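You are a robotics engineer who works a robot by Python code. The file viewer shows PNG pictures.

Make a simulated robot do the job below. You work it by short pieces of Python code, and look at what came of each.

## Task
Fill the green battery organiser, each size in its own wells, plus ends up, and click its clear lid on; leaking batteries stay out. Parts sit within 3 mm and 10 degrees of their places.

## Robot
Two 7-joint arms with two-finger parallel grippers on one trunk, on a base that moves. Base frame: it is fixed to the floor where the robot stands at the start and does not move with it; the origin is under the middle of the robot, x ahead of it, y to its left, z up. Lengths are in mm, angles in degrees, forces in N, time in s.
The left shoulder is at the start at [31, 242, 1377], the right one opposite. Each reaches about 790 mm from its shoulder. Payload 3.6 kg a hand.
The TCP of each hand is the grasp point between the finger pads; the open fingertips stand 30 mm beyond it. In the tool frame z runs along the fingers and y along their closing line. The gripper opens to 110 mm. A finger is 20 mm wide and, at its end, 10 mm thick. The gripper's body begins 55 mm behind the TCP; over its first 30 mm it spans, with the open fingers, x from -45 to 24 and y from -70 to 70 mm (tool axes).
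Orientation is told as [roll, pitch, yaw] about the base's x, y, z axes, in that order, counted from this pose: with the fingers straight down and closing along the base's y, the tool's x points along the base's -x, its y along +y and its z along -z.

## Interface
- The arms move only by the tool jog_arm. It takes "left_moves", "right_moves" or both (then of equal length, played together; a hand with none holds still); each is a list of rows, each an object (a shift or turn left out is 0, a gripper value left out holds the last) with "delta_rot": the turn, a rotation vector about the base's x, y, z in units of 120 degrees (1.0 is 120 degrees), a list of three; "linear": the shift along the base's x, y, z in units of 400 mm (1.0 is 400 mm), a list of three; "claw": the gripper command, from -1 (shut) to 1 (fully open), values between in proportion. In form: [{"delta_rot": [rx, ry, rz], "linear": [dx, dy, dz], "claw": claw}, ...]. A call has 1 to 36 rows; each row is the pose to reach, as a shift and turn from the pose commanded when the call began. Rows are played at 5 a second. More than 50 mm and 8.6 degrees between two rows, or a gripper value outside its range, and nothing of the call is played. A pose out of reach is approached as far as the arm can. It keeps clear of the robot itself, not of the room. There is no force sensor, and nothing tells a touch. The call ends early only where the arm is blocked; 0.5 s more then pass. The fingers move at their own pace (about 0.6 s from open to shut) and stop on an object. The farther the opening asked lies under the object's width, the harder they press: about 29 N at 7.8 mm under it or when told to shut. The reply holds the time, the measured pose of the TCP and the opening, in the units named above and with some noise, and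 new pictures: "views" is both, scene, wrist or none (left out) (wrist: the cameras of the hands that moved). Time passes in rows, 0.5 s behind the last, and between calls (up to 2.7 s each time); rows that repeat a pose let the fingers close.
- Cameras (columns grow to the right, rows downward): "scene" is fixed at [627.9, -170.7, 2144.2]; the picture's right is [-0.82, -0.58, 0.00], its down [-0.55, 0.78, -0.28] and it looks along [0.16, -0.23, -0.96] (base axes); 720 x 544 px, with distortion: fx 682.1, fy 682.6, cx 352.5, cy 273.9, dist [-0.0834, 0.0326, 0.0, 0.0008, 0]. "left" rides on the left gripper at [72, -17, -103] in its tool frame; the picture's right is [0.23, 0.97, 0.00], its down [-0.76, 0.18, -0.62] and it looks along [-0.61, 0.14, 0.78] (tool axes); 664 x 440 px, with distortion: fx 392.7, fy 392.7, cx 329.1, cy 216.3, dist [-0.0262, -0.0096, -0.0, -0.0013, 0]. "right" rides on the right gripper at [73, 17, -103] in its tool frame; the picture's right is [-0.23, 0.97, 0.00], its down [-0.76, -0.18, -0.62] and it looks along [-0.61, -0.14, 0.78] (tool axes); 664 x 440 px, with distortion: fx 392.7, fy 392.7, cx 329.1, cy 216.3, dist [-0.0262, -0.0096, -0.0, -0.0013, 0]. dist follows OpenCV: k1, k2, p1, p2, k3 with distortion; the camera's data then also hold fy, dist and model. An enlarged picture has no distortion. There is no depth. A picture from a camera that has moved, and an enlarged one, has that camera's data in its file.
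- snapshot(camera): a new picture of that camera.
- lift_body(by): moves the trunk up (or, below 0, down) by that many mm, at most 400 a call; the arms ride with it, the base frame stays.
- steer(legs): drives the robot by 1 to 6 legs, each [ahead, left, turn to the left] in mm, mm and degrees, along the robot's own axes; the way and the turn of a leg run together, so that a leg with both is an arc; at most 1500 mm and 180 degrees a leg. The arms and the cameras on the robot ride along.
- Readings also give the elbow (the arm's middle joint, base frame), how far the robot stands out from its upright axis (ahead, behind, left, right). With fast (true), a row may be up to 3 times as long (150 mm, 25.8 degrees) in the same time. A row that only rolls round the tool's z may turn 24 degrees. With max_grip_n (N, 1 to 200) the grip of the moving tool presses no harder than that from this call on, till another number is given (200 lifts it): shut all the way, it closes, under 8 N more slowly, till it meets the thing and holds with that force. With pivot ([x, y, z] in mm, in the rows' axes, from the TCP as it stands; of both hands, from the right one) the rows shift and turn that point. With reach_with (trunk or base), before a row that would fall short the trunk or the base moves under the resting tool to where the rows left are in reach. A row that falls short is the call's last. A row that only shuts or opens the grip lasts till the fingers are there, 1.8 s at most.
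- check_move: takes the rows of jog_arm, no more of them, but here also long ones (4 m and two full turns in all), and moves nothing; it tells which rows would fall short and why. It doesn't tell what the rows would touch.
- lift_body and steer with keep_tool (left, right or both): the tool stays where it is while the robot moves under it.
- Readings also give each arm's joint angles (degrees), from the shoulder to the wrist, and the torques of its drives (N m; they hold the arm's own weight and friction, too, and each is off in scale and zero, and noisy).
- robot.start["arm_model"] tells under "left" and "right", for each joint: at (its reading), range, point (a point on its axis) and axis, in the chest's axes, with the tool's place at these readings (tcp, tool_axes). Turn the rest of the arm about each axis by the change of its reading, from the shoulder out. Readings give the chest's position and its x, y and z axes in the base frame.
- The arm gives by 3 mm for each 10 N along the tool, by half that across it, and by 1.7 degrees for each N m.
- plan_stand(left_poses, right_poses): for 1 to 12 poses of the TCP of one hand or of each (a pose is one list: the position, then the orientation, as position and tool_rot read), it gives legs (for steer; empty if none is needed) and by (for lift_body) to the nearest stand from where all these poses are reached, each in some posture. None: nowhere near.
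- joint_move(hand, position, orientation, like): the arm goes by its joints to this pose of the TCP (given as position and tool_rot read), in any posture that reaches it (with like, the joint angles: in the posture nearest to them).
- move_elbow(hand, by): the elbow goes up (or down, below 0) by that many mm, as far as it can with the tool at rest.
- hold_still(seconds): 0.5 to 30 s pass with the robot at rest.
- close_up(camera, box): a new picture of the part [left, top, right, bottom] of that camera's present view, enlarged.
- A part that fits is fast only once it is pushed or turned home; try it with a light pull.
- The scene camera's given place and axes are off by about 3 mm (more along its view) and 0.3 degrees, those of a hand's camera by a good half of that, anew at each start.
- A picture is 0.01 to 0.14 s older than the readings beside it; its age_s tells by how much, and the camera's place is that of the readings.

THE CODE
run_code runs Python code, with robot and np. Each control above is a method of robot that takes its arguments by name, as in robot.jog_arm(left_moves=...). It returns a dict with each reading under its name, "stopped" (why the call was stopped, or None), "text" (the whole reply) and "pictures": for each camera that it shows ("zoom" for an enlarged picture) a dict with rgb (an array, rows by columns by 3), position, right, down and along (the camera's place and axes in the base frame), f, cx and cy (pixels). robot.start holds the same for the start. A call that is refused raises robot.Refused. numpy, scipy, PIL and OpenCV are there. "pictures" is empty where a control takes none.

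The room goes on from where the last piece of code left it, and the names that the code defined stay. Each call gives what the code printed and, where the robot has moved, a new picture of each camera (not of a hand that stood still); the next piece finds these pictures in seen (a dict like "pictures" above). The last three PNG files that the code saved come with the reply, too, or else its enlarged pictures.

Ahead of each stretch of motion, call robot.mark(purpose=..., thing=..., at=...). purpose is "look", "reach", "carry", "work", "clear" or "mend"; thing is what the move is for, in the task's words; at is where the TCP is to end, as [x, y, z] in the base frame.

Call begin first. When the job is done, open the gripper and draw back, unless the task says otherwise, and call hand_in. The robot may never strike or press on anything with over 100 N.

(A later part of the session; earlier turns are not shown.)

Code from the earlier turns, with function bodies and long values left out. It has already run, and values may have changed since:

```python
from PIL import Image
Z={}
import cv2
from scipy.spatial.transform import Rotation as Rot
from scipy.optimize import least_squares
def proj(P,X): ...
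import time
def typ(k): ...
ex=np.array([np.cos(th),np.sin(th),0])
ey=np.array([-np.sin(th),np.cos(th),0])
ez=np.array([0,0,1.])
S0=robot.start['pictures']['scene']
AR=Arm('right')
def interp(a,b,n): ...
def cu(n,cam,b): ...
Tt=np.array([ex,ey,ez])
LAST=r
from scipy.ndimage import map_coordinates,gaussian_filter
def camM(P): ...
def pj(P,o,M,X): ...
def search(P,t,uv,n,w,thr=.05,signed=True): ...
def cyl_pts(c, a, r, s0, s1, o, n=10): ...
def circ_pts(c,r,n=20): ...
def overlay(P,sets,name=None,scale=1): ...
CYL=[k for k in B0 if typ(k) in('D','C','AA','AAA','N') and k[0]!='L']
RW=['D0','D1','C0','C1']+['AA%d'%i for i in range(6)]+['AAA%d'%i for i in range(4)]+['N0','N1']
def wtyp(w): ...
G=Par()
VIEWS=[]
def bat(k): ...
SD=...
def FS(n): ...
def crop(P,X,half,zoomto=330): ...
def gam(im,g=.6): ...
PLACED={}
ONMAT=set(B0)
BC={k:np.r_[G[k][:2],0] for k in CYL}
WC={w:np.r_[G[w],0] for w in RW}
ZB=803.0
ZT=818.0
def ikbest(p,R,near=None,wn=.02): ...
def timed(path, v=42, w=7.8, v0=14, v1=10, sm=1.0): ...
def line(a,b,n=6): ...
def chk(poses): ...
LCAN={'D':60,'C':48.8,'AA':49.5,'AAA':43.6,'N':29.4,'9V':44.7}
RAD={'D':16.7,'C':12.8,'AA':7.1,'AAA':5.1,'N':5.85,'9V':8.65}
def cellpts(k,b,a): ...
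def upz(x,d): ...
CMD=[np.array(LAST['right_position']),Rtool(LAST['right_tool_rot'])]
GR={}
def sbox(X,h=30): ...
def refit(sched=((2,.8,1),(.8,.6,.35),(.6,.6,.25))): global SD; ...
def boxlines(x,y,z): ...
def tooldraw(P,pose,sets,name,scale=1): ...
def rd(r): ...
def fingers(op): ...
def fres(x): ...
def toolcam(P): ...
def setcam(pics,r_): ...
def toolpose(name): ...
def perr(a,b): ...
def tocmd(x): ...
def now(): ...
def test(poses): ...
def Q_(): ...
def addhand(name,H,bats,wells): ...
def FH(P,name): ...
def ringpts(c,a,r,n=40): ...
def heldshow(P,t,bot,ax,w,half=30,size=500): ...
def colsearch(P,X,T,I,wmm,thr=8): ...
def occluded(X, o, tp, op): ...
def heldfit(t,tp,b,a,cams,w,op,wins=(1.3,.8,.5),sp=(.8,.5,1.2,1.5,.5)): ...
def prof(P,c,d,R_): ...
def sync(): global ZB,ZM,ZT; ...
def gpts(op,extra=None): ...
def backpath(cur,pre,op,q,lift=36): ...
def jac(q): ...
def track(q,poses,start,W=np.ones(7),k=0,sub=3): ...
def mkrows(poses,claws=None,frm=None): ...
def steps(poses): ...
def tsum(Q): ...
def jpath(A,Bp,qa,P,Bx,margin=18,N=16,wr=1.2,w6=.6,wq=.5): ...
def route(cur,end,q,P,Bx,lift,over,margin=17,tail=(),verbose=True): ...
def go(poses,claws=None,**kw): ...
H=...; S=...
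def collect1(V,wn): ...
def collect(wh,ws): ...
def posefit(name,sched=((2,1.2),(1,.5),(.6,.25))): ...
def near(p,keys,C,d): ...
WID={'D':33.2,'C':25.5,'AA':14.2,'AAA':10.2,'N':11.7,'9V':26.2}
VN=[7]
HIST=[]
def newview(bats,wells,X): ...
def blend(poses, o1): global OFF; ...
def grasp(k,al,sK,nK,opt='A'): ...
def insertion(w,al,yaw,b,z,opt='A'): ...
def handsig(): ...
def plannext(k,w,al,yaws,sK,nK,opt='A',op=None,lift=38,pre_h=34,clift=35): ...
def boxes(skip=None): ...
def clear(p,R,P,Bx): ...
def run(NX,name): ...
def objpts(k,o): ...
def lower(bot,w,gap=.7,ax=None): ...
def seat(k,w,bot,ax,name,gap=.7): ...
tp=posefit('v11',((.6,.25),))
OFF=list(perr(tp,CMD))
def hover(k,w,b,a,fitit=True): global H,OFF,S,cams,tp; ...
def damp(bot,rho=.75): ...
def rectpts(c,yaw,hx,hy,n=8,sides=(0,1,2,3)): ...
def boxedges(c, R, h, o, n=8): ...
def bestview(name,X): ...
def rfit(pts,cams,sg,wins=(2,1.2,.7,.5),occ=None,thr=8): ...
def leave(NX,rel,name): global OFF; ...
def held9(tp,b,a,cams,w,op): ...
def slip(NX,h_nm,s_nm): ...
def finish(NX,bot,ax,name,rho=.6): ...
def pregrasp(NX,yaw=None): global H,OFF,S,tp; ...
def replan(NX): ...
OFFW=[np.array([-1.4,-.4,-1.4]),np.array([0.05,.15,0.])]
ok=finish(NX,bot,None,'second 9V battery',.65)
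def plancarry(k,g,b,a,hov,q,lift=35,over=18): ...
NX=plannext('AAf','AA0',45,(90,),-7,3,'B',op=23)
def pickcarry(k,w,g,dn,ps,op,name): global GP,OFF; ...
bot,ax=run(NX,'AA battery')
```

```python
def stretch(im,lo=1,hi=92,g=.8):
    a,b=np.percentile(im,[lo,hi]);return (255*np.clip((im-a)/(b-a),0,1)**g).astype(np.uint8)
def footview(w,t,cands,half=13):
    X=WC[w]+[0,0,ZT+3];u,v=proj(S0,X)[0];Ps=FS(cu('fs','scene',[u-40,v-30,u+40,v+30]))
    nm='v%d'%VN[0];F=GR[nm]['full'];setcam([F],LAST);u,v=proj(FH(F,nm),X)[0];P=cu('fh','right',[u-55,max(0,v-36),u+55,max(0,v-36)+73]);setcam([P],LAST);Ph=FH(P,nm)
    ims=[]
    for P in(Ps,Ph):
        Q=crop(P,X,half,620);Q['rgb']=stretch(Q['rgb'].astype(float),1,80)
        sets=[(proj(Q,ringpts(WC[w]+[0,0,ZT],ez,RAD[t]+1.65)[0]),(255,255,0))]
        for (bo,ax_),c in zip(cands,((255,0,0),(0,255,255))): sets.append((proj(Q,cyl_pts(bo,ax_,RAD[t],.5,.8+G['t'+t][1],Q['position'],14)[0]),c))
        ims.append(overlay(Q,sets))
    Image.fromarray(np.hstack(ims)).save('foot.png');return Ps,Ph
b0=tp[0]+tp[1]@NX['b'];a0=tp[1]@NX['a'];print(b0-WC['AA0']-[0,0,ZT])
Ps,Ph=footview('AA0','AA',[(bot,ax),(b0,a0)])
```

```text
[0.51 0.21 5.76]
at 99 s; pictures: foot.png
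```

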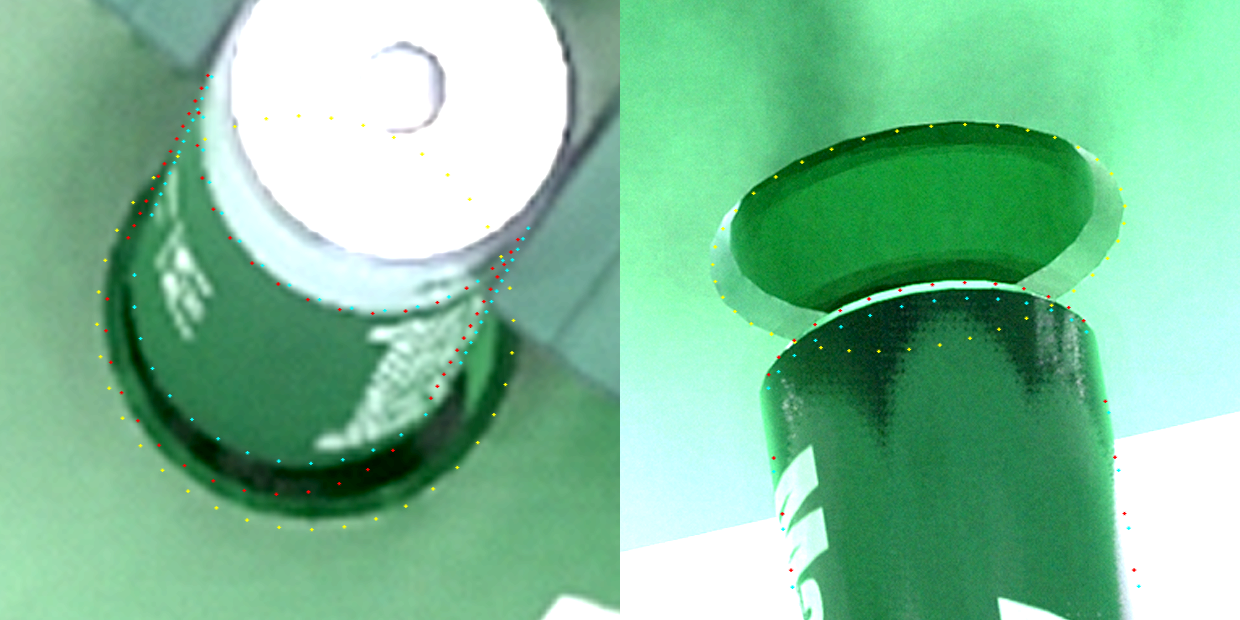

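```python
def objpts(k,o):
    if k in CYL: return cyl_pts(*bat(k),o)
    c=np.r_[G[k],G['ztop']];X,T,I=circ_pts(c,G['w'+wtyp(k)][0]);e=(X-c)/G['w'+wtyp(k)][0]
    v=o-X;v/=np.linalg.norm(v,axis=1)[:,None];f=np.clip(.5-((v*(ez-e)).sum(1))*4,0,1)[:,None]
    if o[2]>2000: f=1
    return X+f*(e*1.03+ez*1.0),T,I
for t,r_ in dict(D=17.66,C=13.55,AA=7.7,AAA=5.7,N=6.45).items():
    G['w'+t]=r_;G.x0[G.ix['w'+t]]=r_;G.sg[G.ix['w'+t]]=.02
old={w:G[w].copy() for w in RW};olds=G['scene'].copy()
for w in RW: G[w]=G[w]+[-.1,-.25]
t0=time.time();refit(((.6,.7,.3),(.6,.55,.2),(.6,.5,.2)));print(time.time()-t0)
for k in('scene','mount','zmat','ztop'): print(k,G[k],SD[G.ix[k]])
print(olds,{w:(G[w]-old[w]).round(2).tolist() for w in RW})
sync()
P=FS('o1')
for w in('9V0','9V1','K0','K1'):
    c=WC[w]+[0,0,ZT];px=prof(P,c,ex,13 if w[0]=='9' else 6);py=prof(P,c,ey,16.3 if w[0]=='9' else 13.5)
    px=[x for x in px if abs(x[1])>40];py=[x for x in py if abs(x[1])>40]
    d=((px[0][0]+px[-1][0])/2,(py[0][0]+py[-1][0])/2);print(w,d);WC[w]=WC[w]+ex*d[0]+ey*d[1]
print({w:(Tt@WC[w])[:2].round(2).tolist() for w in WC})
def heldfit(t,tp,b,a,cams,w,op,wins=(1.3,.9,.6,.45),sp=(.8,.4,1.3,.9,.35)):
    def pose(x):
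        R=Rot.from_rotvec(np.radians(tp[1][:,1]*x[3]+np.cross(tp[1]@a,tp[1][:,1])*x[4])).as_matrix();ax=R@tp[1]@a
        piv=tp[0]+tp[1]@(b+a*(LCAN[t]-12));n_=np.cross(tp[1][:,1],tp[1]@a)
        return piv+n_*x[0]+tp[1][:,1]*x[1]+tp[1]@a*x[2]-ax*(LCAN[t]-12),ax
    def pts(x,i,P):
        bot,ax=pose(x);A=ringpts(bot+ax*LCAN[t],ax,RAD[t]-.35+x[5+2*i],36);B_=cyl_pts(bot,ax,RAD[t]+x[6+2*i],.35,.5+G['t'+t][1],P['position'],12)
        return [np.vstack([u,v]) for u,v in zip(A,B_)]
    x=np.zeros(5+2*len(cams));sg=np.r_[sp,[.25,.1]*len(cams)]
    for win in wins:
        ms=[]
        for i,P in enumerate(cams):
            X,T,I=pts(x,i,P);m,n,ok=colsearch(P,X,T,I,win)
            o,M=np.array(P['position']),camM(P);f=slice(60,72);uv,z=pj(P,o,M,X[f]);nn=n[f]*np.sign(((uv-pj(P,o,M,I[f])[0])*n[f]).sum(1))[:,None]
            P.setdefault('_f',{}).setdefault('loglum',np.log(gaussian_filter(P['rgb'].astype(float).sum(2),.7)+25))
            m[f],ok[f]=search(P,'loglum',uv,nn,max(2.5,win*P['f']/z.mean()),.1)
            ms.append((m,n,ok&~occluded(X,P['position'],tp,op)))
        def res(x):
            out=[]
            for i,P in enumerate(cams):
                uv,z=pj(P,np.array(P['position']),camM(P),pts(x,i,P)[0]);m,n,ok=ms[i];r=(((uv-m)*n).sum(1)*z/P['f'])[ok]
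                c=win*.4;out.append(np.sign(r)*c*np.sqrt(np.log1p((r/c)**2))/.35)
            return np.r_[np.concatenate(out),x/sg]
        x=least_squares(res,x).x
    bot,ax=pose(x);ims=[]
    for i,P in enumerate(cams):
        Q=crop(P,bot+ax*LCAN[t]*(.36 if P['f']>2500 else .42),(RAD[t]+LCAN[t]*(.2 if P['f']>2500 else .32)+2),620);Q['rgb']=gam(Q['rgb'],.6);X=pts(x,i,P)[0];ok=ms[i][2]
        ims.append(overlay(Q,[(proj(Q,X[ok]),(255,0,0)),(proj(Q,ringpts(WC[w]+[0,0,ZT],ez,RAD[t]+1.63)[0]),(255,255,0))]))
    Image.fromarray(np.hstack(ims)).save('fit.png')
    print('in-hand x',x,'foot-well',bot-WC[w]-[0,0,ZT],'lean deg',np.degrees(ax[:2]))
    return bot,ax
tp=posefit('v24',((.6,.25),));OFF=list(perr(tp,CMD));cams=[FS(S[0]),FH(Z['t'],'v24')]
for c in([cams[0]],[cams[1]],cams): bot,ax=heldfit('AA',tp,NX['b'],NX['a'],c,'AA0',13.1)
```

```text
11888 0.07362902599743698
32.93275761604309
scene [ 0.03 -0.26 -0.12  0.71  0.45  0.42] [0.08 0.08 0.04 1.96 1.92 1.13]
mount [-0.07 -0.05 -0.01  0.07 -0.25 -0.69] [0.03 0.03 0.03 0.15 0.16 0.23]
zmat [804.36] [0.21]
ztop [819.94] [0.21]
[ 0.01 -0.25 -0.1   0.31 -0.1   1.31] {'D0': [0.0, -0.35], 'D1': [-0.09, -0.47], 'C0': [-0.11, -0.32], 'C1': [-0.19, -0.32], 'AA0': [-0.16, -0.34], 'AA1': [-0.12, -0.28], 'AA2': [-0.25, -0.32], 'AA3': [-0.14, -0.37], 'AA4': [-0.21, -0.38], 'AA5': [-0.18, -0.43], 'AAA0': [0.0, -0.26], 'AAA1': [-0.16, -0.26], 'AAA2': [-0.19, -0.23], 'AAA3': [-0.19, -0.3], 'N0': [-0.19, -0.39], 'N1': [-0.28, -0.47]}
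9V0 (-0.07499999999999929, 0.375)
9V1 (-0.025000000000000355, 0.3249999999999993)
K0 (-0.07499999999999996, 0.3250000000000002)
K1 (-0.07499999999999996, 0.2999999999999998)
{'D0': [745.68, -369.94], 'D1': [746.0, -418.69], 'C0': [746.07, -463.32], 'C1': [746.19, -503.98], 'AA0': [697.68, -367.3], 'AA1': [697.84, -410.72], 'AA2': [698.01, -454.08], 'AA3': [698.21, -497.48], 'AA4': [698.4, -540.83], 'AA5': [698.61, -584.24], 'AAA0': [654.9, -361.99], 'AAA1': [654.78, -394.01], 'AAA2': [654.9, -426.16], 'AAA3': [655.06, -458.33], 'N0': [655.23, -490.47], 'N1': [655.25, -522.66], '9V0': [746.4, -544.56], '9V1': [746.59, -585.26], 'K0': [655.39, -555.37], 'K1': [655.52, -589.07]}
v24 n 90 med 0.05 corr [ 0.02 -0.09  0.05 -0.27 -0.13 -0.73] sd [0.3  0.28 0.25] ['AA1', 'AAA0', 'AAA1', 'AAAd']
true-cmd [-1.09  0.08 -1.63] [ 0.21 -0.09  0.06]
in-hand x [-0.48  0.17  0.13 -0.04 -0.02 -0.1  -0.03] foot-well [0.47 0.54 5.52] lean deg [-0.22 -0.2 ]
in-hand x [ 0.1  -0.01 -0.79  0.23  0.03 -0.06 -0.  ] foot-well [0.71 0.93 4.61] lean deg [-0.26  0.07]
in-hand x [-0.6   0.1  -0.6  -0.1   0.07 -0.1  -0.03 -0.09 -0.03] foot-well [0.59 0.45 4.8 ] lean deg [-0.32 -0.26]
at 99 s; pictures: fit.png
```

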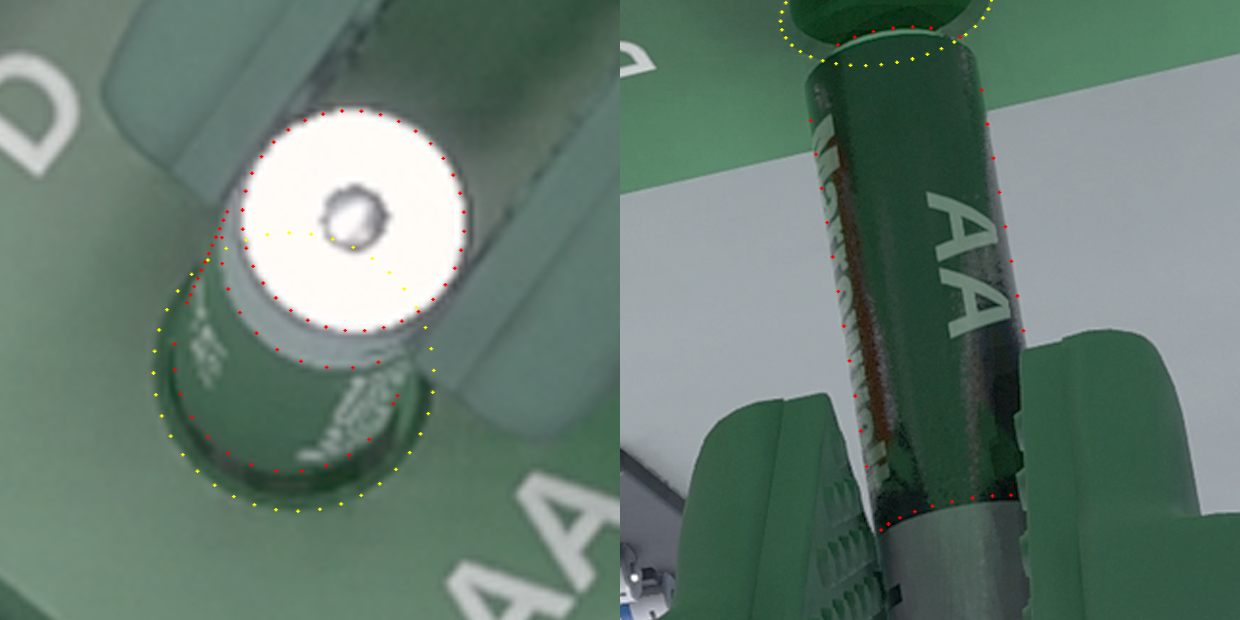

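```python
OFFW=[np.array([-1.3,-.1,-1.3]),np.array([0.1,.1,0.])]
ok=finish(NX,bot,None,'AA battery',.6);print(ok)
if ok: NX=plannext('AAb','AA1',24,(35,45,60,75),-5,2.5,'A',op=23)
```

```text
6 rows t 100.1 stop None err [-1.57  0.87 -0.94] [ 0.23 -0.14  0.17] open 13.1 q [-49.  22.  10. 123.  76. -48. -50.] chest z 1311.5
v25 n 140 med 0.05 corr [ 0.02 -0.04  0.04 -0.04 -0.28 -0.19] sd [0.22 0.24 0.22] ['AA1', 'AAA0', 'AAA1', 'AAAd']
true-cmd [-1.36  0.76 -1.29] [ 0.21 -0.09  0.08]
seat error [-0.27  0.68  0.34]
slip px 0 0 ncc 0.99
True
rows 16 clear [8, 9, 18, 25, 19, 17, 34, 43, 38, 35, 36, 27, 26, 27, 29, 22] tracked end [  35.   38.  -30.   51.  101. -113. -102.] min margin [ 15.  45. 117.  14.  55.  46.  70.] q6max -49
grasp clearance [29.01]
  seated clearance: cells 16.4 organiser 9.2
rows 19 clear [21, 31, 34, 30, 29, 29, 27, 22, 18, 19, 23, 30, 37, 19, 17, 15, 18, 21, 9] tracked end [ -11.   51.  -82.  111.  -39. -107.  -23.] min margin [53. 63. 65. 13. 58. 46. 74.] q6max -107
 yaw 35 every row is in reach
  seated clearance: cells 14.0 organiser 9.2
rows 24 clear [21, 28, 29, 31, 31, 30, 27, 24, 21, 17, 16, 20, 29, 42, 58, 54, 38, 26, 18, 21, -5, 7, 20, 9] tracked end [  -5.   56.  -91.  111.  -44. -101.  -23.] min margin [61. 63. 55. 24. 58. 46. 74.] q6max -101
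 yaw 45 every row is in reach
  seated clearance: cells 11.8 organiser 9.2
rows 25 clear [21, 28, 26, 27, 29, 28, 27, 25, 22, 19, 16, 16, 20, 28, 39, 50, 53, 38, 26, 16, 14, -1, 5, 17, 9] tracked end [ -5.  63. -89. 109. -62. -84. -26.] min margin [60. 63. 57. 25. 58. 46. 74.] q6max -84
 yaw 60 every row is in reach
  seated clearance: cells 0.7 organiser 9.2
rows 26 clear [21, 29, 33, 41, 41, 38, 33, 28, 23, 19, 17, 17, 18, 21, 28, 32, 29, 30, 37, 37, 38, 24, -3, 8, 14, 9] tracked end [  2.  69. -96. 107. -78. -72. -23.] min margin [68. 63. 51. 25. 58. 46. 74.] q6max -71
 yaw 75 every row is in reach
at 100 s; pictures: scene, right, a.png, seat.png
```

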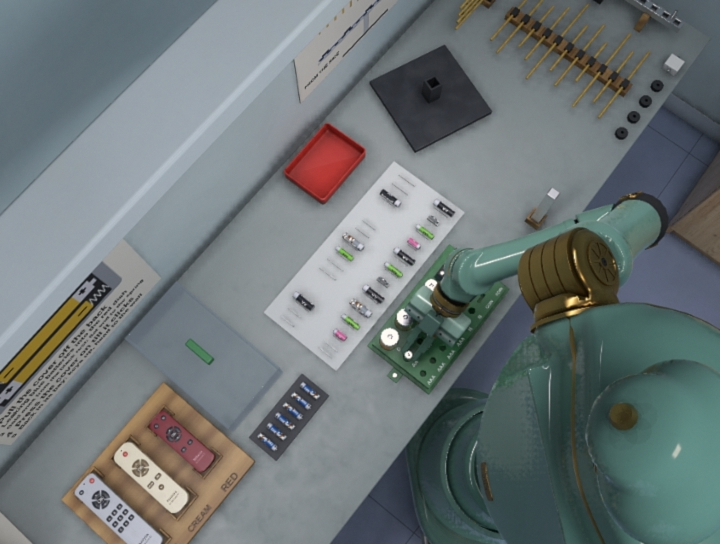

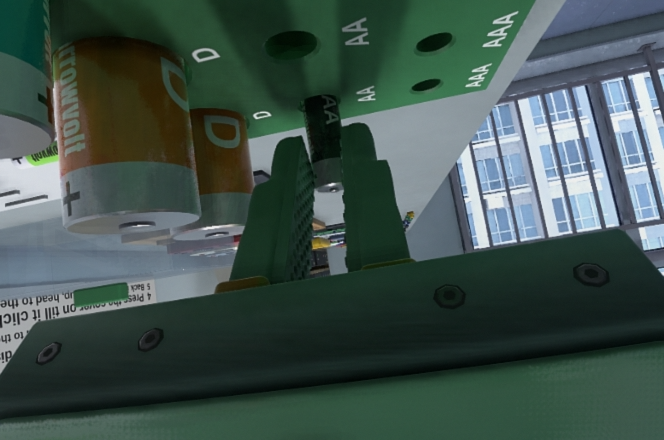

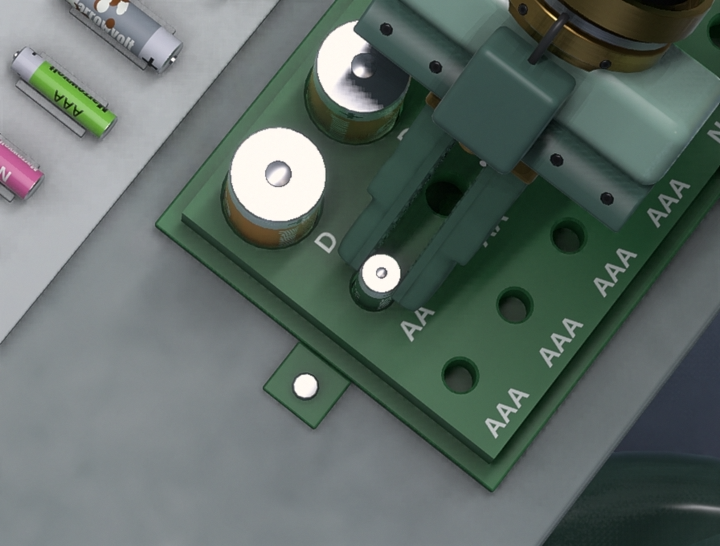

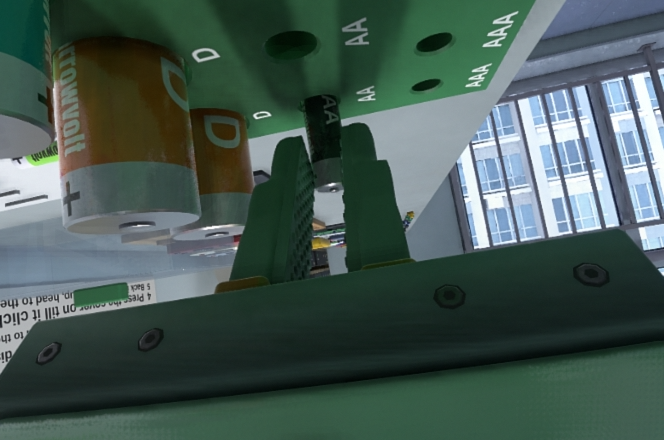

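```python
def cellpts(k,b,a):
    t=typ(k);r=RAD[t];u=np.array([0,1.,0]);v=np.cross(a,u);ru=13.3 if t=='9V' else r
    return np.array([b+a*s+u*ru*i+v*r*j for s in np.linspace(0,LCAN[t],5) for i,j in((.8,.8),(.8,-.8),(-.8,.8),(-.8,-.8))])
def walls(Bx):
    return np.vstack([Bx,[[730,763,-436,-353,790,ZB+61.5,10],[734,759,-598,-430,790,ZB+50,8]]])
def dense(cur,ps,n=3):
    out=[];prev=cur
    for x in ps: out+=interp(prev,x,n);prev=x
    return np.array([x[0] for x in out]),np.array([x[1] for x in out])
def route(cur,end,q,P,Bx,lift,over,margin=17,tail=(),verbose=True):
    best=None;Bx=walls(Bx);A=upz(cur,lift);qa=ikbest(*A,q,5)
    for wr,wq,do in((1.2,.5,0),(.5,.8,0),(1.2,.5,10),(.2,1.5,5),(1.2,.5,-8)):
        mid,Q=jpath(A,upz(end,max(2,over+do)),qa,P,Bx,margin,wr=wr,wq=wq)
        ps=timed([cur]+line(cur,A)[:-1]+mid+line(mid[-1],end,3),sm=.7)
        Qt=track(q,ps+list(tail),cur,k=.006);mg=np.minimum(Qt-AR.rng[:,0],AR.rng[:,1]-Qt).min(0)
        d=clear(*dense(cur,ps),P,Bx).min(1).reshape(-1,3).min(1);dm=d[3:-2].min();m=min(mg.min(),-Qt[:,5].max()-12)
        sc=min(m,14)-.5*len(ps)+2*min(dm,12)
        if best is None or sc>best[0]: best=(sc,ps,Qt,d)
        if m>=12 and dm>11: break
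    sc,ps,Qt,d=best
    if verbose: print('rows',len(ps),'clear',d.round().astype(int).tolist(),tsum(Qt))
    route.dm=d[3:-2].min();return ps,Qt
def plancarry(k,g,b,a,hov,q,lift=35,over=36):
    t=typ(k);wd=WID[t];se=upz(hov,-22);Bx=boxes(k);P=gpts(wd+5)
    d1=clear(se[0][None],se[1][None],P,Bx[2:])[0].min();d2=clear(se[0][None],se[1][None],P,Bx[:2])[0].min();print('  seated clearance: cells %.1f organiser %.1f'%(d1,d2))
    ps,Qt=route(g,upz(hov,4),q,gpts(wd,cellpts(k,b,a)),Bx,lift,over-4,tail=[hov,se])
    return ps+[hov],Qt
NX=plannext('AAb','AA1',24,(38,),-5,2.5,'A',op=23,clift=25)
```

```text
rows 16 clear [5, 7, 11, 19, 26, 16, 16, 25, 17, 17, 19, 18, 19, 23, 27, 22] tracked end [  35.   37.  -28.   51.  100. -114. -102.] min margin [ 15.  45. 119.  14.  56.  44.  70.] q6max -49
grasp clearance [29.01]
  seated clearance: cells 15.6 organiser 9.2
rows 20 clear [10, 23, 26, 24, 22, 20, 18, 17, 17, 17, 20, 20, 22, 29, 22, 14, 15, 13, 21, 9] tracked end [ -13.   52.  -80.  111.  -43. -102.  -26.] min margin [51. 62. 67. 15. 61. 47. 74.] q6max -102
 yaw 38 every row is in reach
at 100 s; pictures: scene
```

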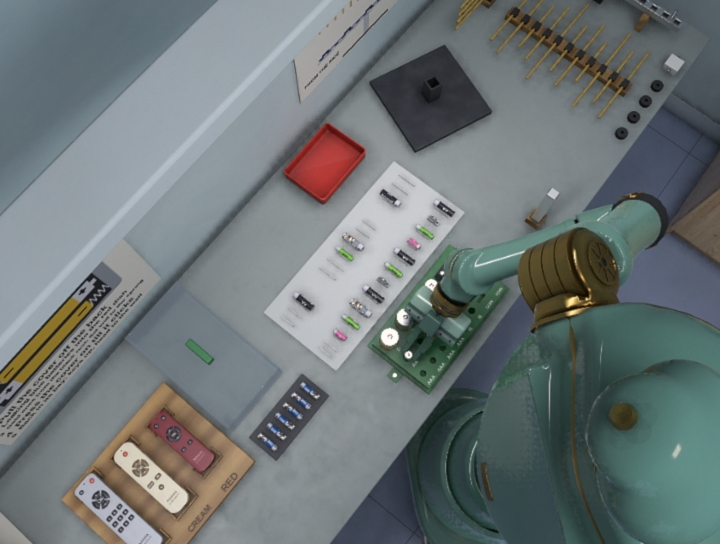

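```python
OFFP=[np.array([-1.1,-.1,-1.8]),np.array([0,.1,0.1])]
def cycle(k,w,al,yaw,sK,nK,opt,rel,name,op=None,lift=38,clift=25,dry=False):
    global OFF,NX,GP
    t=typ(k);op=op or WID[t]+8.8
    if abs(op-rel)<3.3: op=rel if rel>=op else rel+3.4
    g,b,a=grasp(k,al,sK,nK,opt);cur=now()
    bk,Qt=route(cur,upz(g,7),Q_(),gpts(max(op,rel)),boxes(),lift,30,tail=[g]);ok=route.dm>9;bk=bk+[upz(g,1.5),g]
    gc=clear(g[0][None],g[1][None],gpts(op),boxes(k)[1:])[0].min();print('grasp clearance %.1f'%gc)
    hov=insertion(w,al,yaw,b,ZT+6,opt);ps,Q2=plancarry(k,g,b,a,hov,Qt[-1],clift);ok=ok and route.dm>9 and gc>2.5
    msg=test(bk+ps+[upz(hov,-22)]);print(msg[:250])
    if dry or not(ok and msg.startswith('every')): print('NOT RUN');return None,None
    NX=dict(k=k,w=w,al=al,sK=sK,nK=nK,opt=opt,op=op,g=g,b=b,a=a,ps=ps,name=name)
    n=next(i for i,x in enumerate(bk) if x[0][2]>cur[0][2]+30)+2
    rows=[cur]+blend(bk,OFFP);rows[0]=now();cl=([rel]*(n+1)+[op]*50)[:len(rows)]
    robot.mark(purpose='reach',thing=name,at=g[0].tolist());go(rows,cl)
    return closeandcarry()
def closeandcarry():
    global OFF,GP
    k,g,op,t=NX['k'],NX['g'],NX['op'],typ(NX['k'])
    nm,H,S=newview(near(BC[k],[x for x in CYL if x in ONMAT],BC,170),[],WC[list(PLACED)[-1]]+[0,0,840]);GP=posefit(nm);HIST.append((nm,'grasp'+k,list(perr(GP,CMD))))
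    K=np.array([10 if NX['opt']=='A' else -10,0,30.]);e=Tt@((GP[0]+GP[1]@K)-(g[0]+g[1]@K));print('fingertip error',e)
    Image.fromarray(np.hstack([GR[nm]['full']['rgb'][:300,130:530],cv2.resize(S[0]['rgb'],(396,300),interpolation=cv2.INTER_AREA)])).save('grasp.png')
    rows=[g];cl=[max(0,WID[t]-8.5)]
    if abs(e[1])>1.2 or e[2]>.9 or e[2]<-1.3 or abs(e[0])>2:
        if np.abs(e).max()>4: print('LARGE ERROR');return None,None
        OFF=[OFF[0]+.85*(Tt.T@e),OFF[1]];rows=[g,g,g];cl=[op,op]+cl;print('corrected');e=e*.15
    r=go(rows,cl)
    if not -1.9<r['right_opening']-WID[t]<.8: print('ODD OPENING');return None,None
    NX['b']=NX['b']-g[1].T@(Tt.T@(e*[1,0,1]))
    robot.mark(purpose='carry',thing=NX['name']+' to its well',at=NX['ps'][-1][0].tolist())
    ONMAT.discard(k);go(blend(NX['ps'],OFFW))
    return hover(k,NX['w'],NX['b'],NX['a'])
def hover(k,w,b,a,fitit=True):
    global OFF,S,H,tp,cams
    t=typ(k);free=[x for x in RW if x not in PLACED and x!=w]
    nm,H,S=newview([x for x in CYL if x in ONMAT and Tt[0]@BC[x]<880 and NX['opt']=='A' and 0],near(WC[w],free,WC,130),WC[w]+[0,0,840])
    for V in VIEWS:
        if V['name']==nm and NX['opt']=='A': V['bats']=[x for x in CYL if x in ONMAT]
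    tp=posefit(nm);OFF=list(perr(tp,CMD));HIST.append((nm,w,OFF))
    u,v=proj(toolcam(GR[nm]['full']),b+a*LCAN[t]*.45)[0];hh=58+RAD[t]*3.2
    P=cu('t','right',[max(0,u-hh*1.5),max(0,v-hh),u+hh*1.5,v+hh]);setcam([P],LAST)
    cams=[FS(S[0]),FH(P,nm)];Image.fromarray(S[0]['rgb']).save('a.png')
    if fitit:
        for c in([cams[0]],cams): bot,ax=heldfit(t,tp,b,a,c,w,LAST['right_opening'])
        return bot,ax
bot,ax=cycle('AAb','AA1',24,38,-5,2.5,'A',23,'AA battery')
```

```text
rows 17 clear [5, 7, 11, 19, 30, 22, 16, 18, 25, 21, 20, 26, 16, 18, 21, 8, 4] tracked end [  35.   38.  -31.   51.  102. -112. -102.] min margin [ 14.  45. 116.  14.  56.  47.  70.] q6max -49
grasp clearance 29.0
  seated clearance: cells 15.6 organiser 10.2
rows 20 clear [10, 22, 22, 18, 17, 17, 17, 18, 18, 19, 18, 20, 30, 38, 23, 22, 13, 12, 22, 10] tracked end [  -6.   53.  -89.  111.  -38. -108.  -22.] min margin [59. 63. 58. 13. 60. 45. 73.] q6max -108
every row is in reach
20 rows t 104.6 stop None err [ 0.63  0.13 -2.33] [0.09 0.09 0.11] open 22.9 q [  35.   38.  -30.   51.  101. -112. -102.] chest z 1311.9
v26 n 119 med 0.11 corr [ 0.04 -0.    0.03  0.46 -0.05  0.03] sd [0.26 0.25 0.25] ['AAAa', 'AAb', 'AAe', 'Nb']
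true-cmd [-0.14 -0.34 -2.16] [0.05 0.04 0.11]
fingertip error [ 1.01 -0.15 -0.36]
1 rows t 105.2 stop None err [ 0.93  0.43 -2.73] [ 0.09 -0.01  0.21] open 13.3 q [  35.   38.  -30.   51.  101. -112. -102.] chest z 1311.9
21 rows t 109.7 stop None err [-0.17 -0.2  -0.01] [-0.08 -0.14 -0.09] open 13.3 q [  -8.   55.  -88.  117.  -38. -109.  -24.] chest z 1313.6
v27 n 256 med 0.1 corr [-0.02 -0.04  0.04  0.44  0.11  0.86] sd [0.26 0.21 0.19] ['AA2', 'AAA0', 'AAAc', 'AAAd', 'AAe', 'Nb']
true-cmd [-0.34 -0.1  -1.98] [-0.14 -0.07 -0.14]
in-hand x [ 0.22  0.12  0.27  0.09 -0.2  -0.11 -0.02] foot-well [ 0.86 -0.76  4.58] lean deg [-0.36  0.35]
in-hand x [ 0.26  0.14 -0.05  0.1  -0.1  -0.11 -0.01 -0.16 -0.  ] foot-well [ 0.8  -0.73  4.26] lean deg [-0.31  0.26]
at 110 s; pictures: scene, right, grasp.png, a.png, fit.png
```

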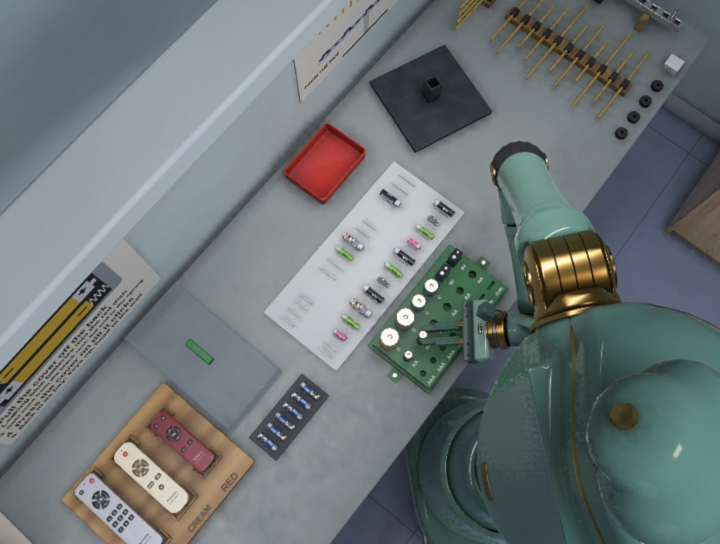

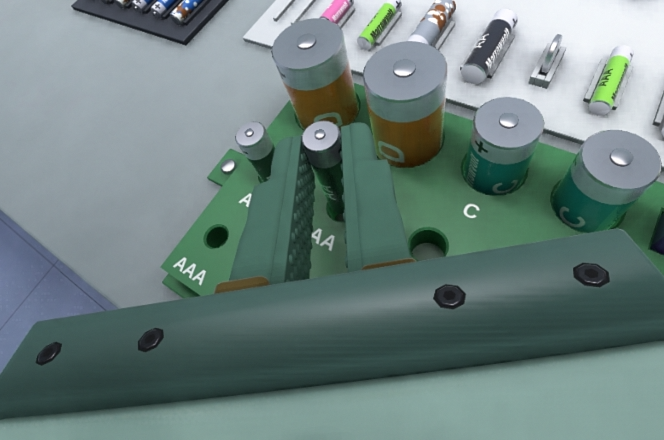

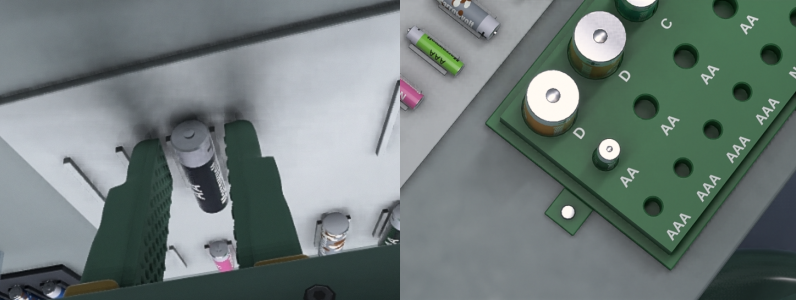

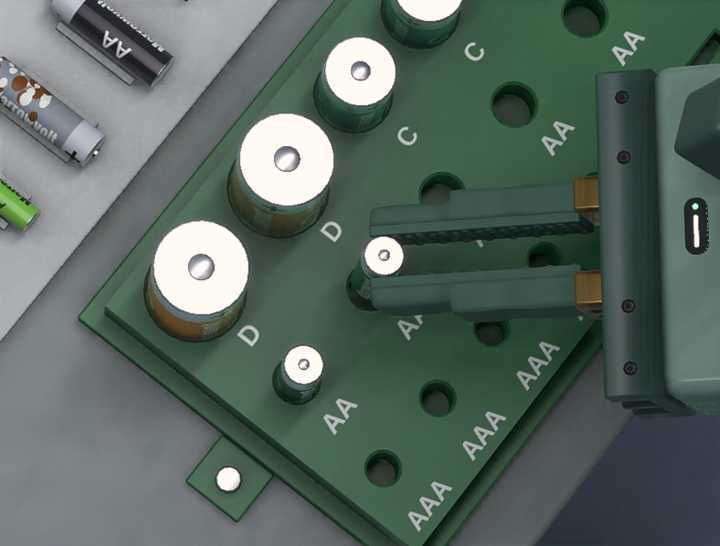

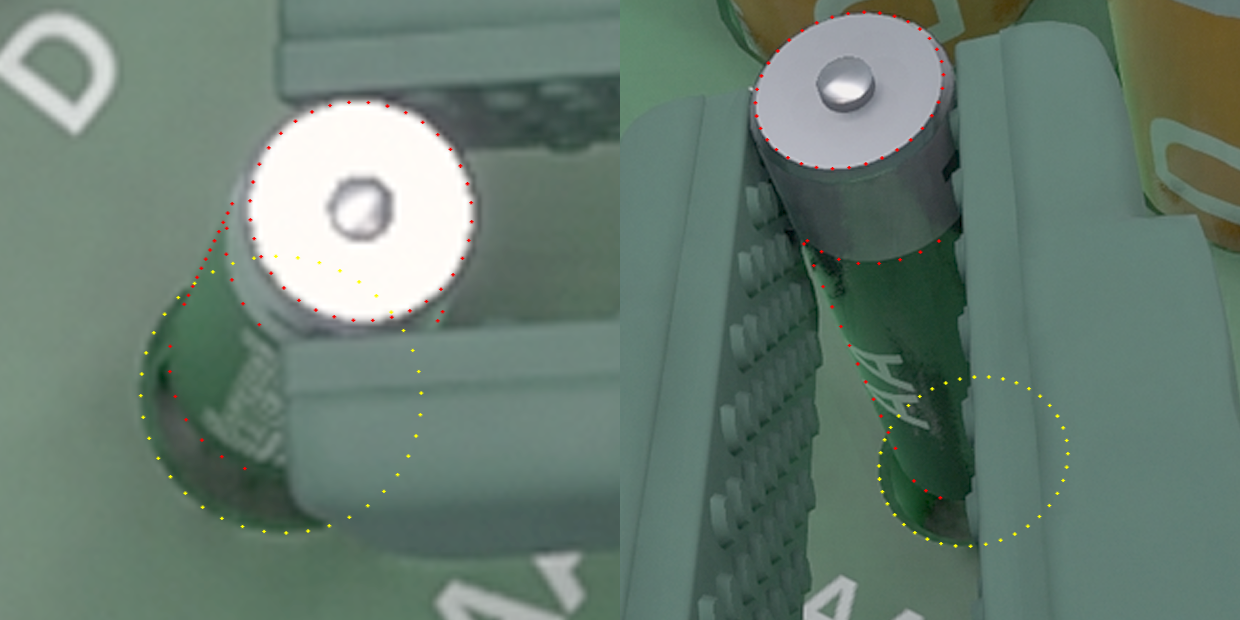

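```python
def step(nxt,rho=.6,useax=False):
    global bot,ax
    if finish(NX,bot,ax if useax else None,NX['name'],rho): bot,ax=cycle(*nxt)
    else: print('CHECK SEAT')
step(('AAe','AA2',26,28,-5,2.5,'A',23,'AA battery'))
```

```text
6 rows t 111.2 stop None err [ 0.25 -0.43 -1.15] [-0.17 -0.09 -0.28] open 13.3 q [  -7.   53.  -87.  112.  -38. -108.  -23.] chest z 1313.6
v28 n 167 med 0.09 corr [-0.07 -0.04 -0.06 -0.09  0.71  0.27] sd [0.23 0.23 0.18] ['AA2', 'AAA0', 'AAAc', 'AAAd', 'AAe']
true-cmd [-0.8  -0.5  -2.53] [-0.15 -0.02 -0.18]
seat error [-0.47 -0.4  -0.55]
slip px 0 0 ncc 0.98
rows 18 clear [4, 4, 12, 20, 14, 16, 17, 23, 27, 27, 27, 29, 29, 26, 23, 20, 8, 4] tracked end [  19.   66.  -52.   87.  114.  -83. -101.] min margin [58. 74. 60. 12. 48. 51. 71.] q6max -81
grasp clearance 7.4
  seated clearance: cells 17.2 organiser 10.5
rows 22 clear [10, 14, 18, 18, 17, 15, 15, 17, 19, 19, 19, 21, 20, 15, 18, 24, 21, 13, 13, 18, 22, 10] tracked end [ -11.   53.  -86.  112.  -29. -118.  -13.] min margin [52. 73. 61. 16. 49. 39. 73.] q6max -84
every row is in reach
21 rows t 115.9 stop None err [-2.17  1.12 -1.5 ] [ 0.    0.1  -0.15] open 23.6 q [  19.   66.  -52.   88.  114.  -83. -100.] chest z 1313.8
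v29 n 315 med 0.08 corr [ 0.04  0.07 -0.04  0.34 -0.05 -1.11] sd [0.24 0.24 0.1 ] ['AAAc', 'AAAd', 'AAd', 'AAe', 'Na', 'Nb']
true-cmd [-1.72 -0.11 -0.79] [-0.03  0.1  -0.02]
fingertip error [-0.61 -0.05  1.01]
corrected
3 rows t 116.9 stop None err [-1.6  -1.3  -1.75] [ 0.    0.1  -0.15] open 12.8 q [  19.   66.  -52.   87.  114.  -83. -101.] chest z 1313.8
23 rows t 121.8 stop None err [-1.51  1.47 -0.21] [-0.14  0.21 -0.01] open 13.3 q [ -12.   55.  -87.  118.  -28. -121.  -14.] chest z 1313.4
v30 n 313 med 0.09 corr [-0.04 -0.04  0.02  0.9   0.68  0.03] sd [0.21 0.2  0.15] ['AA3', 'AAA0', 'AAA1', 'AAAc', 'AAAd', 'AAd', 'Na', 'Nb']
true-cmd [-2.32  0.01 -1.57] [-0.12  0.2  -0.04]
in-hand x [ 0.6  -0.    0.09  0.77 -0.08 -0.1  -0.  ] foot-well [-1.03 -0.11  5.83] lean deg [-0.63 -0.04]
in-hand x [ 0.63  0.08 -0.28  0.76 -0.09 -0.1   0.   -0.16 -0.03] foot-well [-1.03 -0.21  5.46] lean deg [-0.63 -0.02]
at 122 s; pictures: scene, right, grasp.png, a.png, fit.png
```

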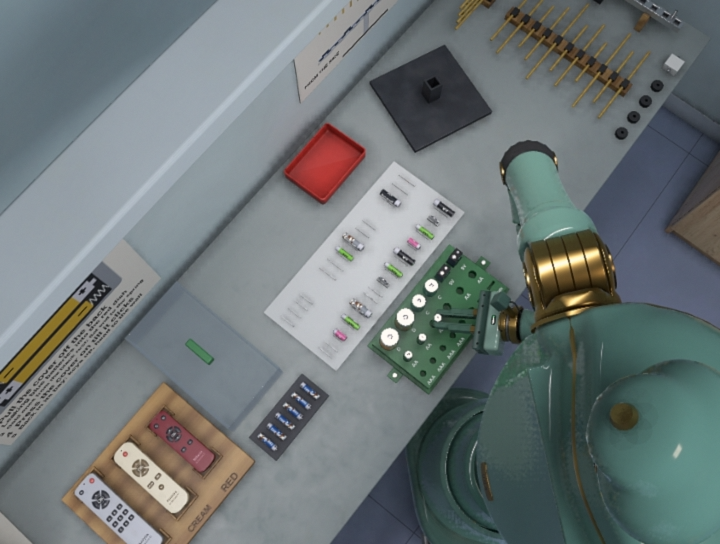

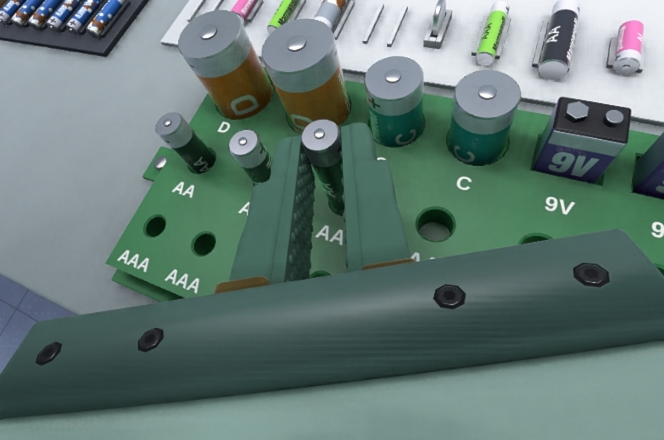

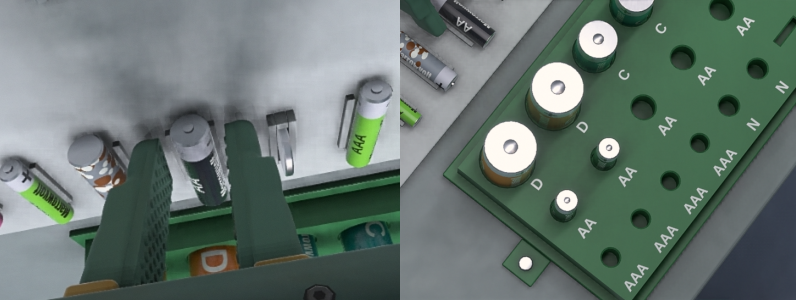

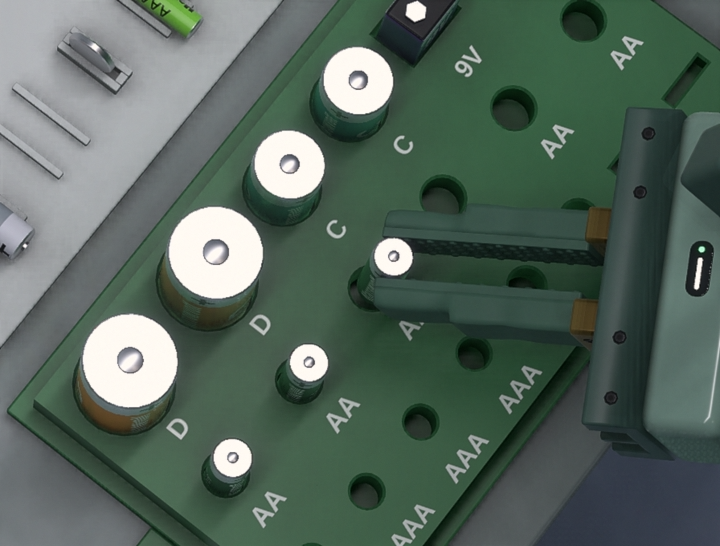

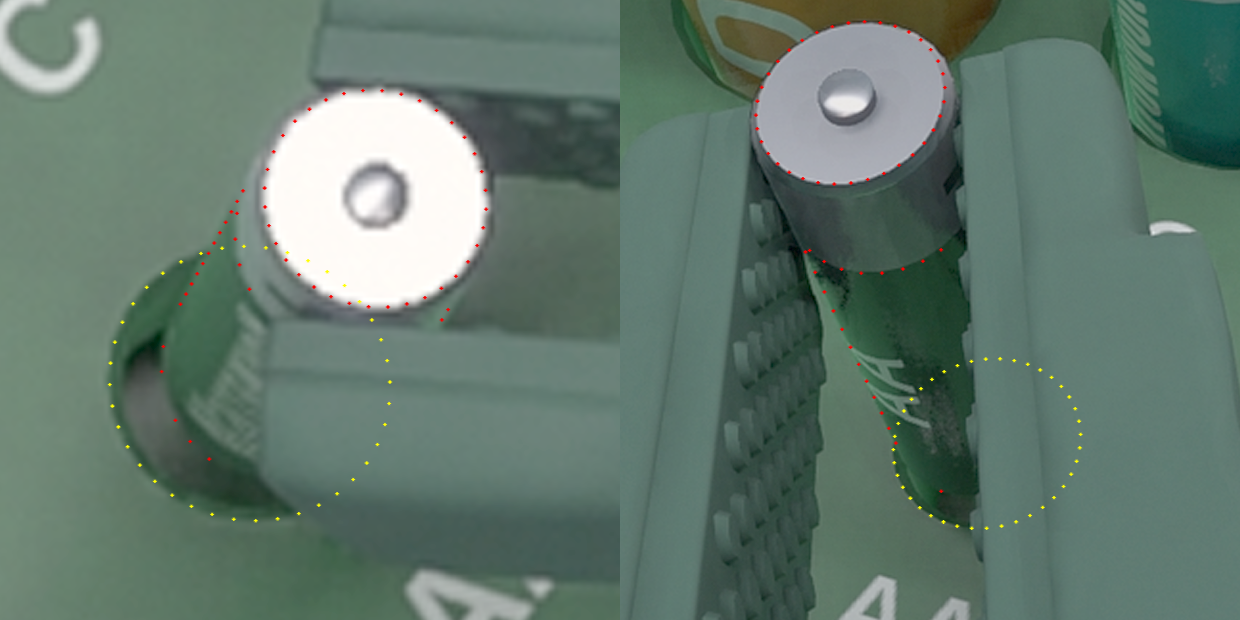

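```python
bot=bot+[-.35,-.1,0]
step(('AAd','AA3',26,28,-5,2.3,'A',23,'AA battery'),rho=.7)
```

```text
6 rows t 123.2 stop None err [-1.18 -0.57 -0.55] [-0.14  0.21  0.09] open 13.3 q [ -11.   53.  -86.  113.  -29. -118.  -13.] chest z 1313.4
v31 n 182 med 0.06 corr [-0.02 -0.05  0.07 -0.58 -0.05  0.11] sd [0.22 0.24 0.15] ['AA3', 'AA4', 'AAA0', 'AAA1', 'AAA2', 'AAAc', 'AAd', 'Na']
true-cmd [-1.77  0.16 -0.97] [-0.09  0.23 -0.03]
seat error [0.56 0.15 0.61]
slip px 0 0 ncc 0.98
rows 19 clear [5, 4, 14, 17, 14, 19, 23, 24, 18, 17, 17, 17, 17, 20, 20, 22, 22, 8, 4] tracked end [   2.   77.  -45.   88.  119.  -71. -118.] min margin [53. 63. 61. 12. 43. 41. 54.] q6max -70
grasp clearance 7.4
  seated clearance: cells 17.1 organiser 10.5
rows 21 clear [10, 14, 17, 17, 17, 17, 18, 20, 19, 17, 16, 15, 16, 14, 15, 16, 22, 26, 27, 22, 10] tracked end [ -18.   56.  -84.  110.  -34. -117.   -7.] min margin [40. 66. 63. 12. 44. 42. 55.] q6max -71
every row is in reach
22 rows t 128.2 stop None err [-0.19 -0.35 -2.5 ] [-0.18  0.11  0.24] open 23.2 q [   1.   78.  -45.   89.  118.  -72. -118.] chest z 1312.2
v32 n 313 med 0.07 corr [-0.01  0.02  0.   -0.    0.71 -0.44] sd [0.21 0.23 0.15] ['AAAa', 'AAAb', 'AAAc', 'AAc', 'AAd', 'Na']
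true-cmd [-1.18  0.19 -1.38] [-0.17  0.18  0.24]
fingertip error [-0.14  0.18  0.42]
1 rows t 128.7 stop None err [-0.69 -0.55 -2.8 ] [-0.18  0.11  0.24] open 13.3 q [   1.   78.  -45.   89.  118.  -71. -118.] chest z 1312.2
22 rows t 133.4 stop None err [-1.17  0.71 -0.51] [-0.06  0.03 -0.01] open 13.3 q [ -19.   58.  -84.  116.  -33. -120.   -8.] chest z 1312.3
v33 n 307 med 0.07 corr [-0.09 -0.    0.06  0.57  0.9  -0.28] sd [0.2  0.19 0.14] ['AA4', 'AAA1', 'AAA2', 'AAAb', 'AAAc', 'AAAd', 'Na', 'Nb']
true-cmd [-2.62 -0.39 -1.3 ] [-0.11  0.16 -0.04]
in-hand x [ 0.02  0.02  0.    0.23 -0.15 -0.09 -0.02] foot-well [-0.82 -0.36  6.06] lean deg [-0.21  0.26]
in-hand x [-0.02 -0.01  0.23  0.16 -0.04 -0.09 -0.02 -0.18 -0.03] foot-well [-0.87 -0.27  6.29] lean deg [-0.09  0.18]
at 133 s; pictures: scene, right, grasp.png, a.png, fit.png
```

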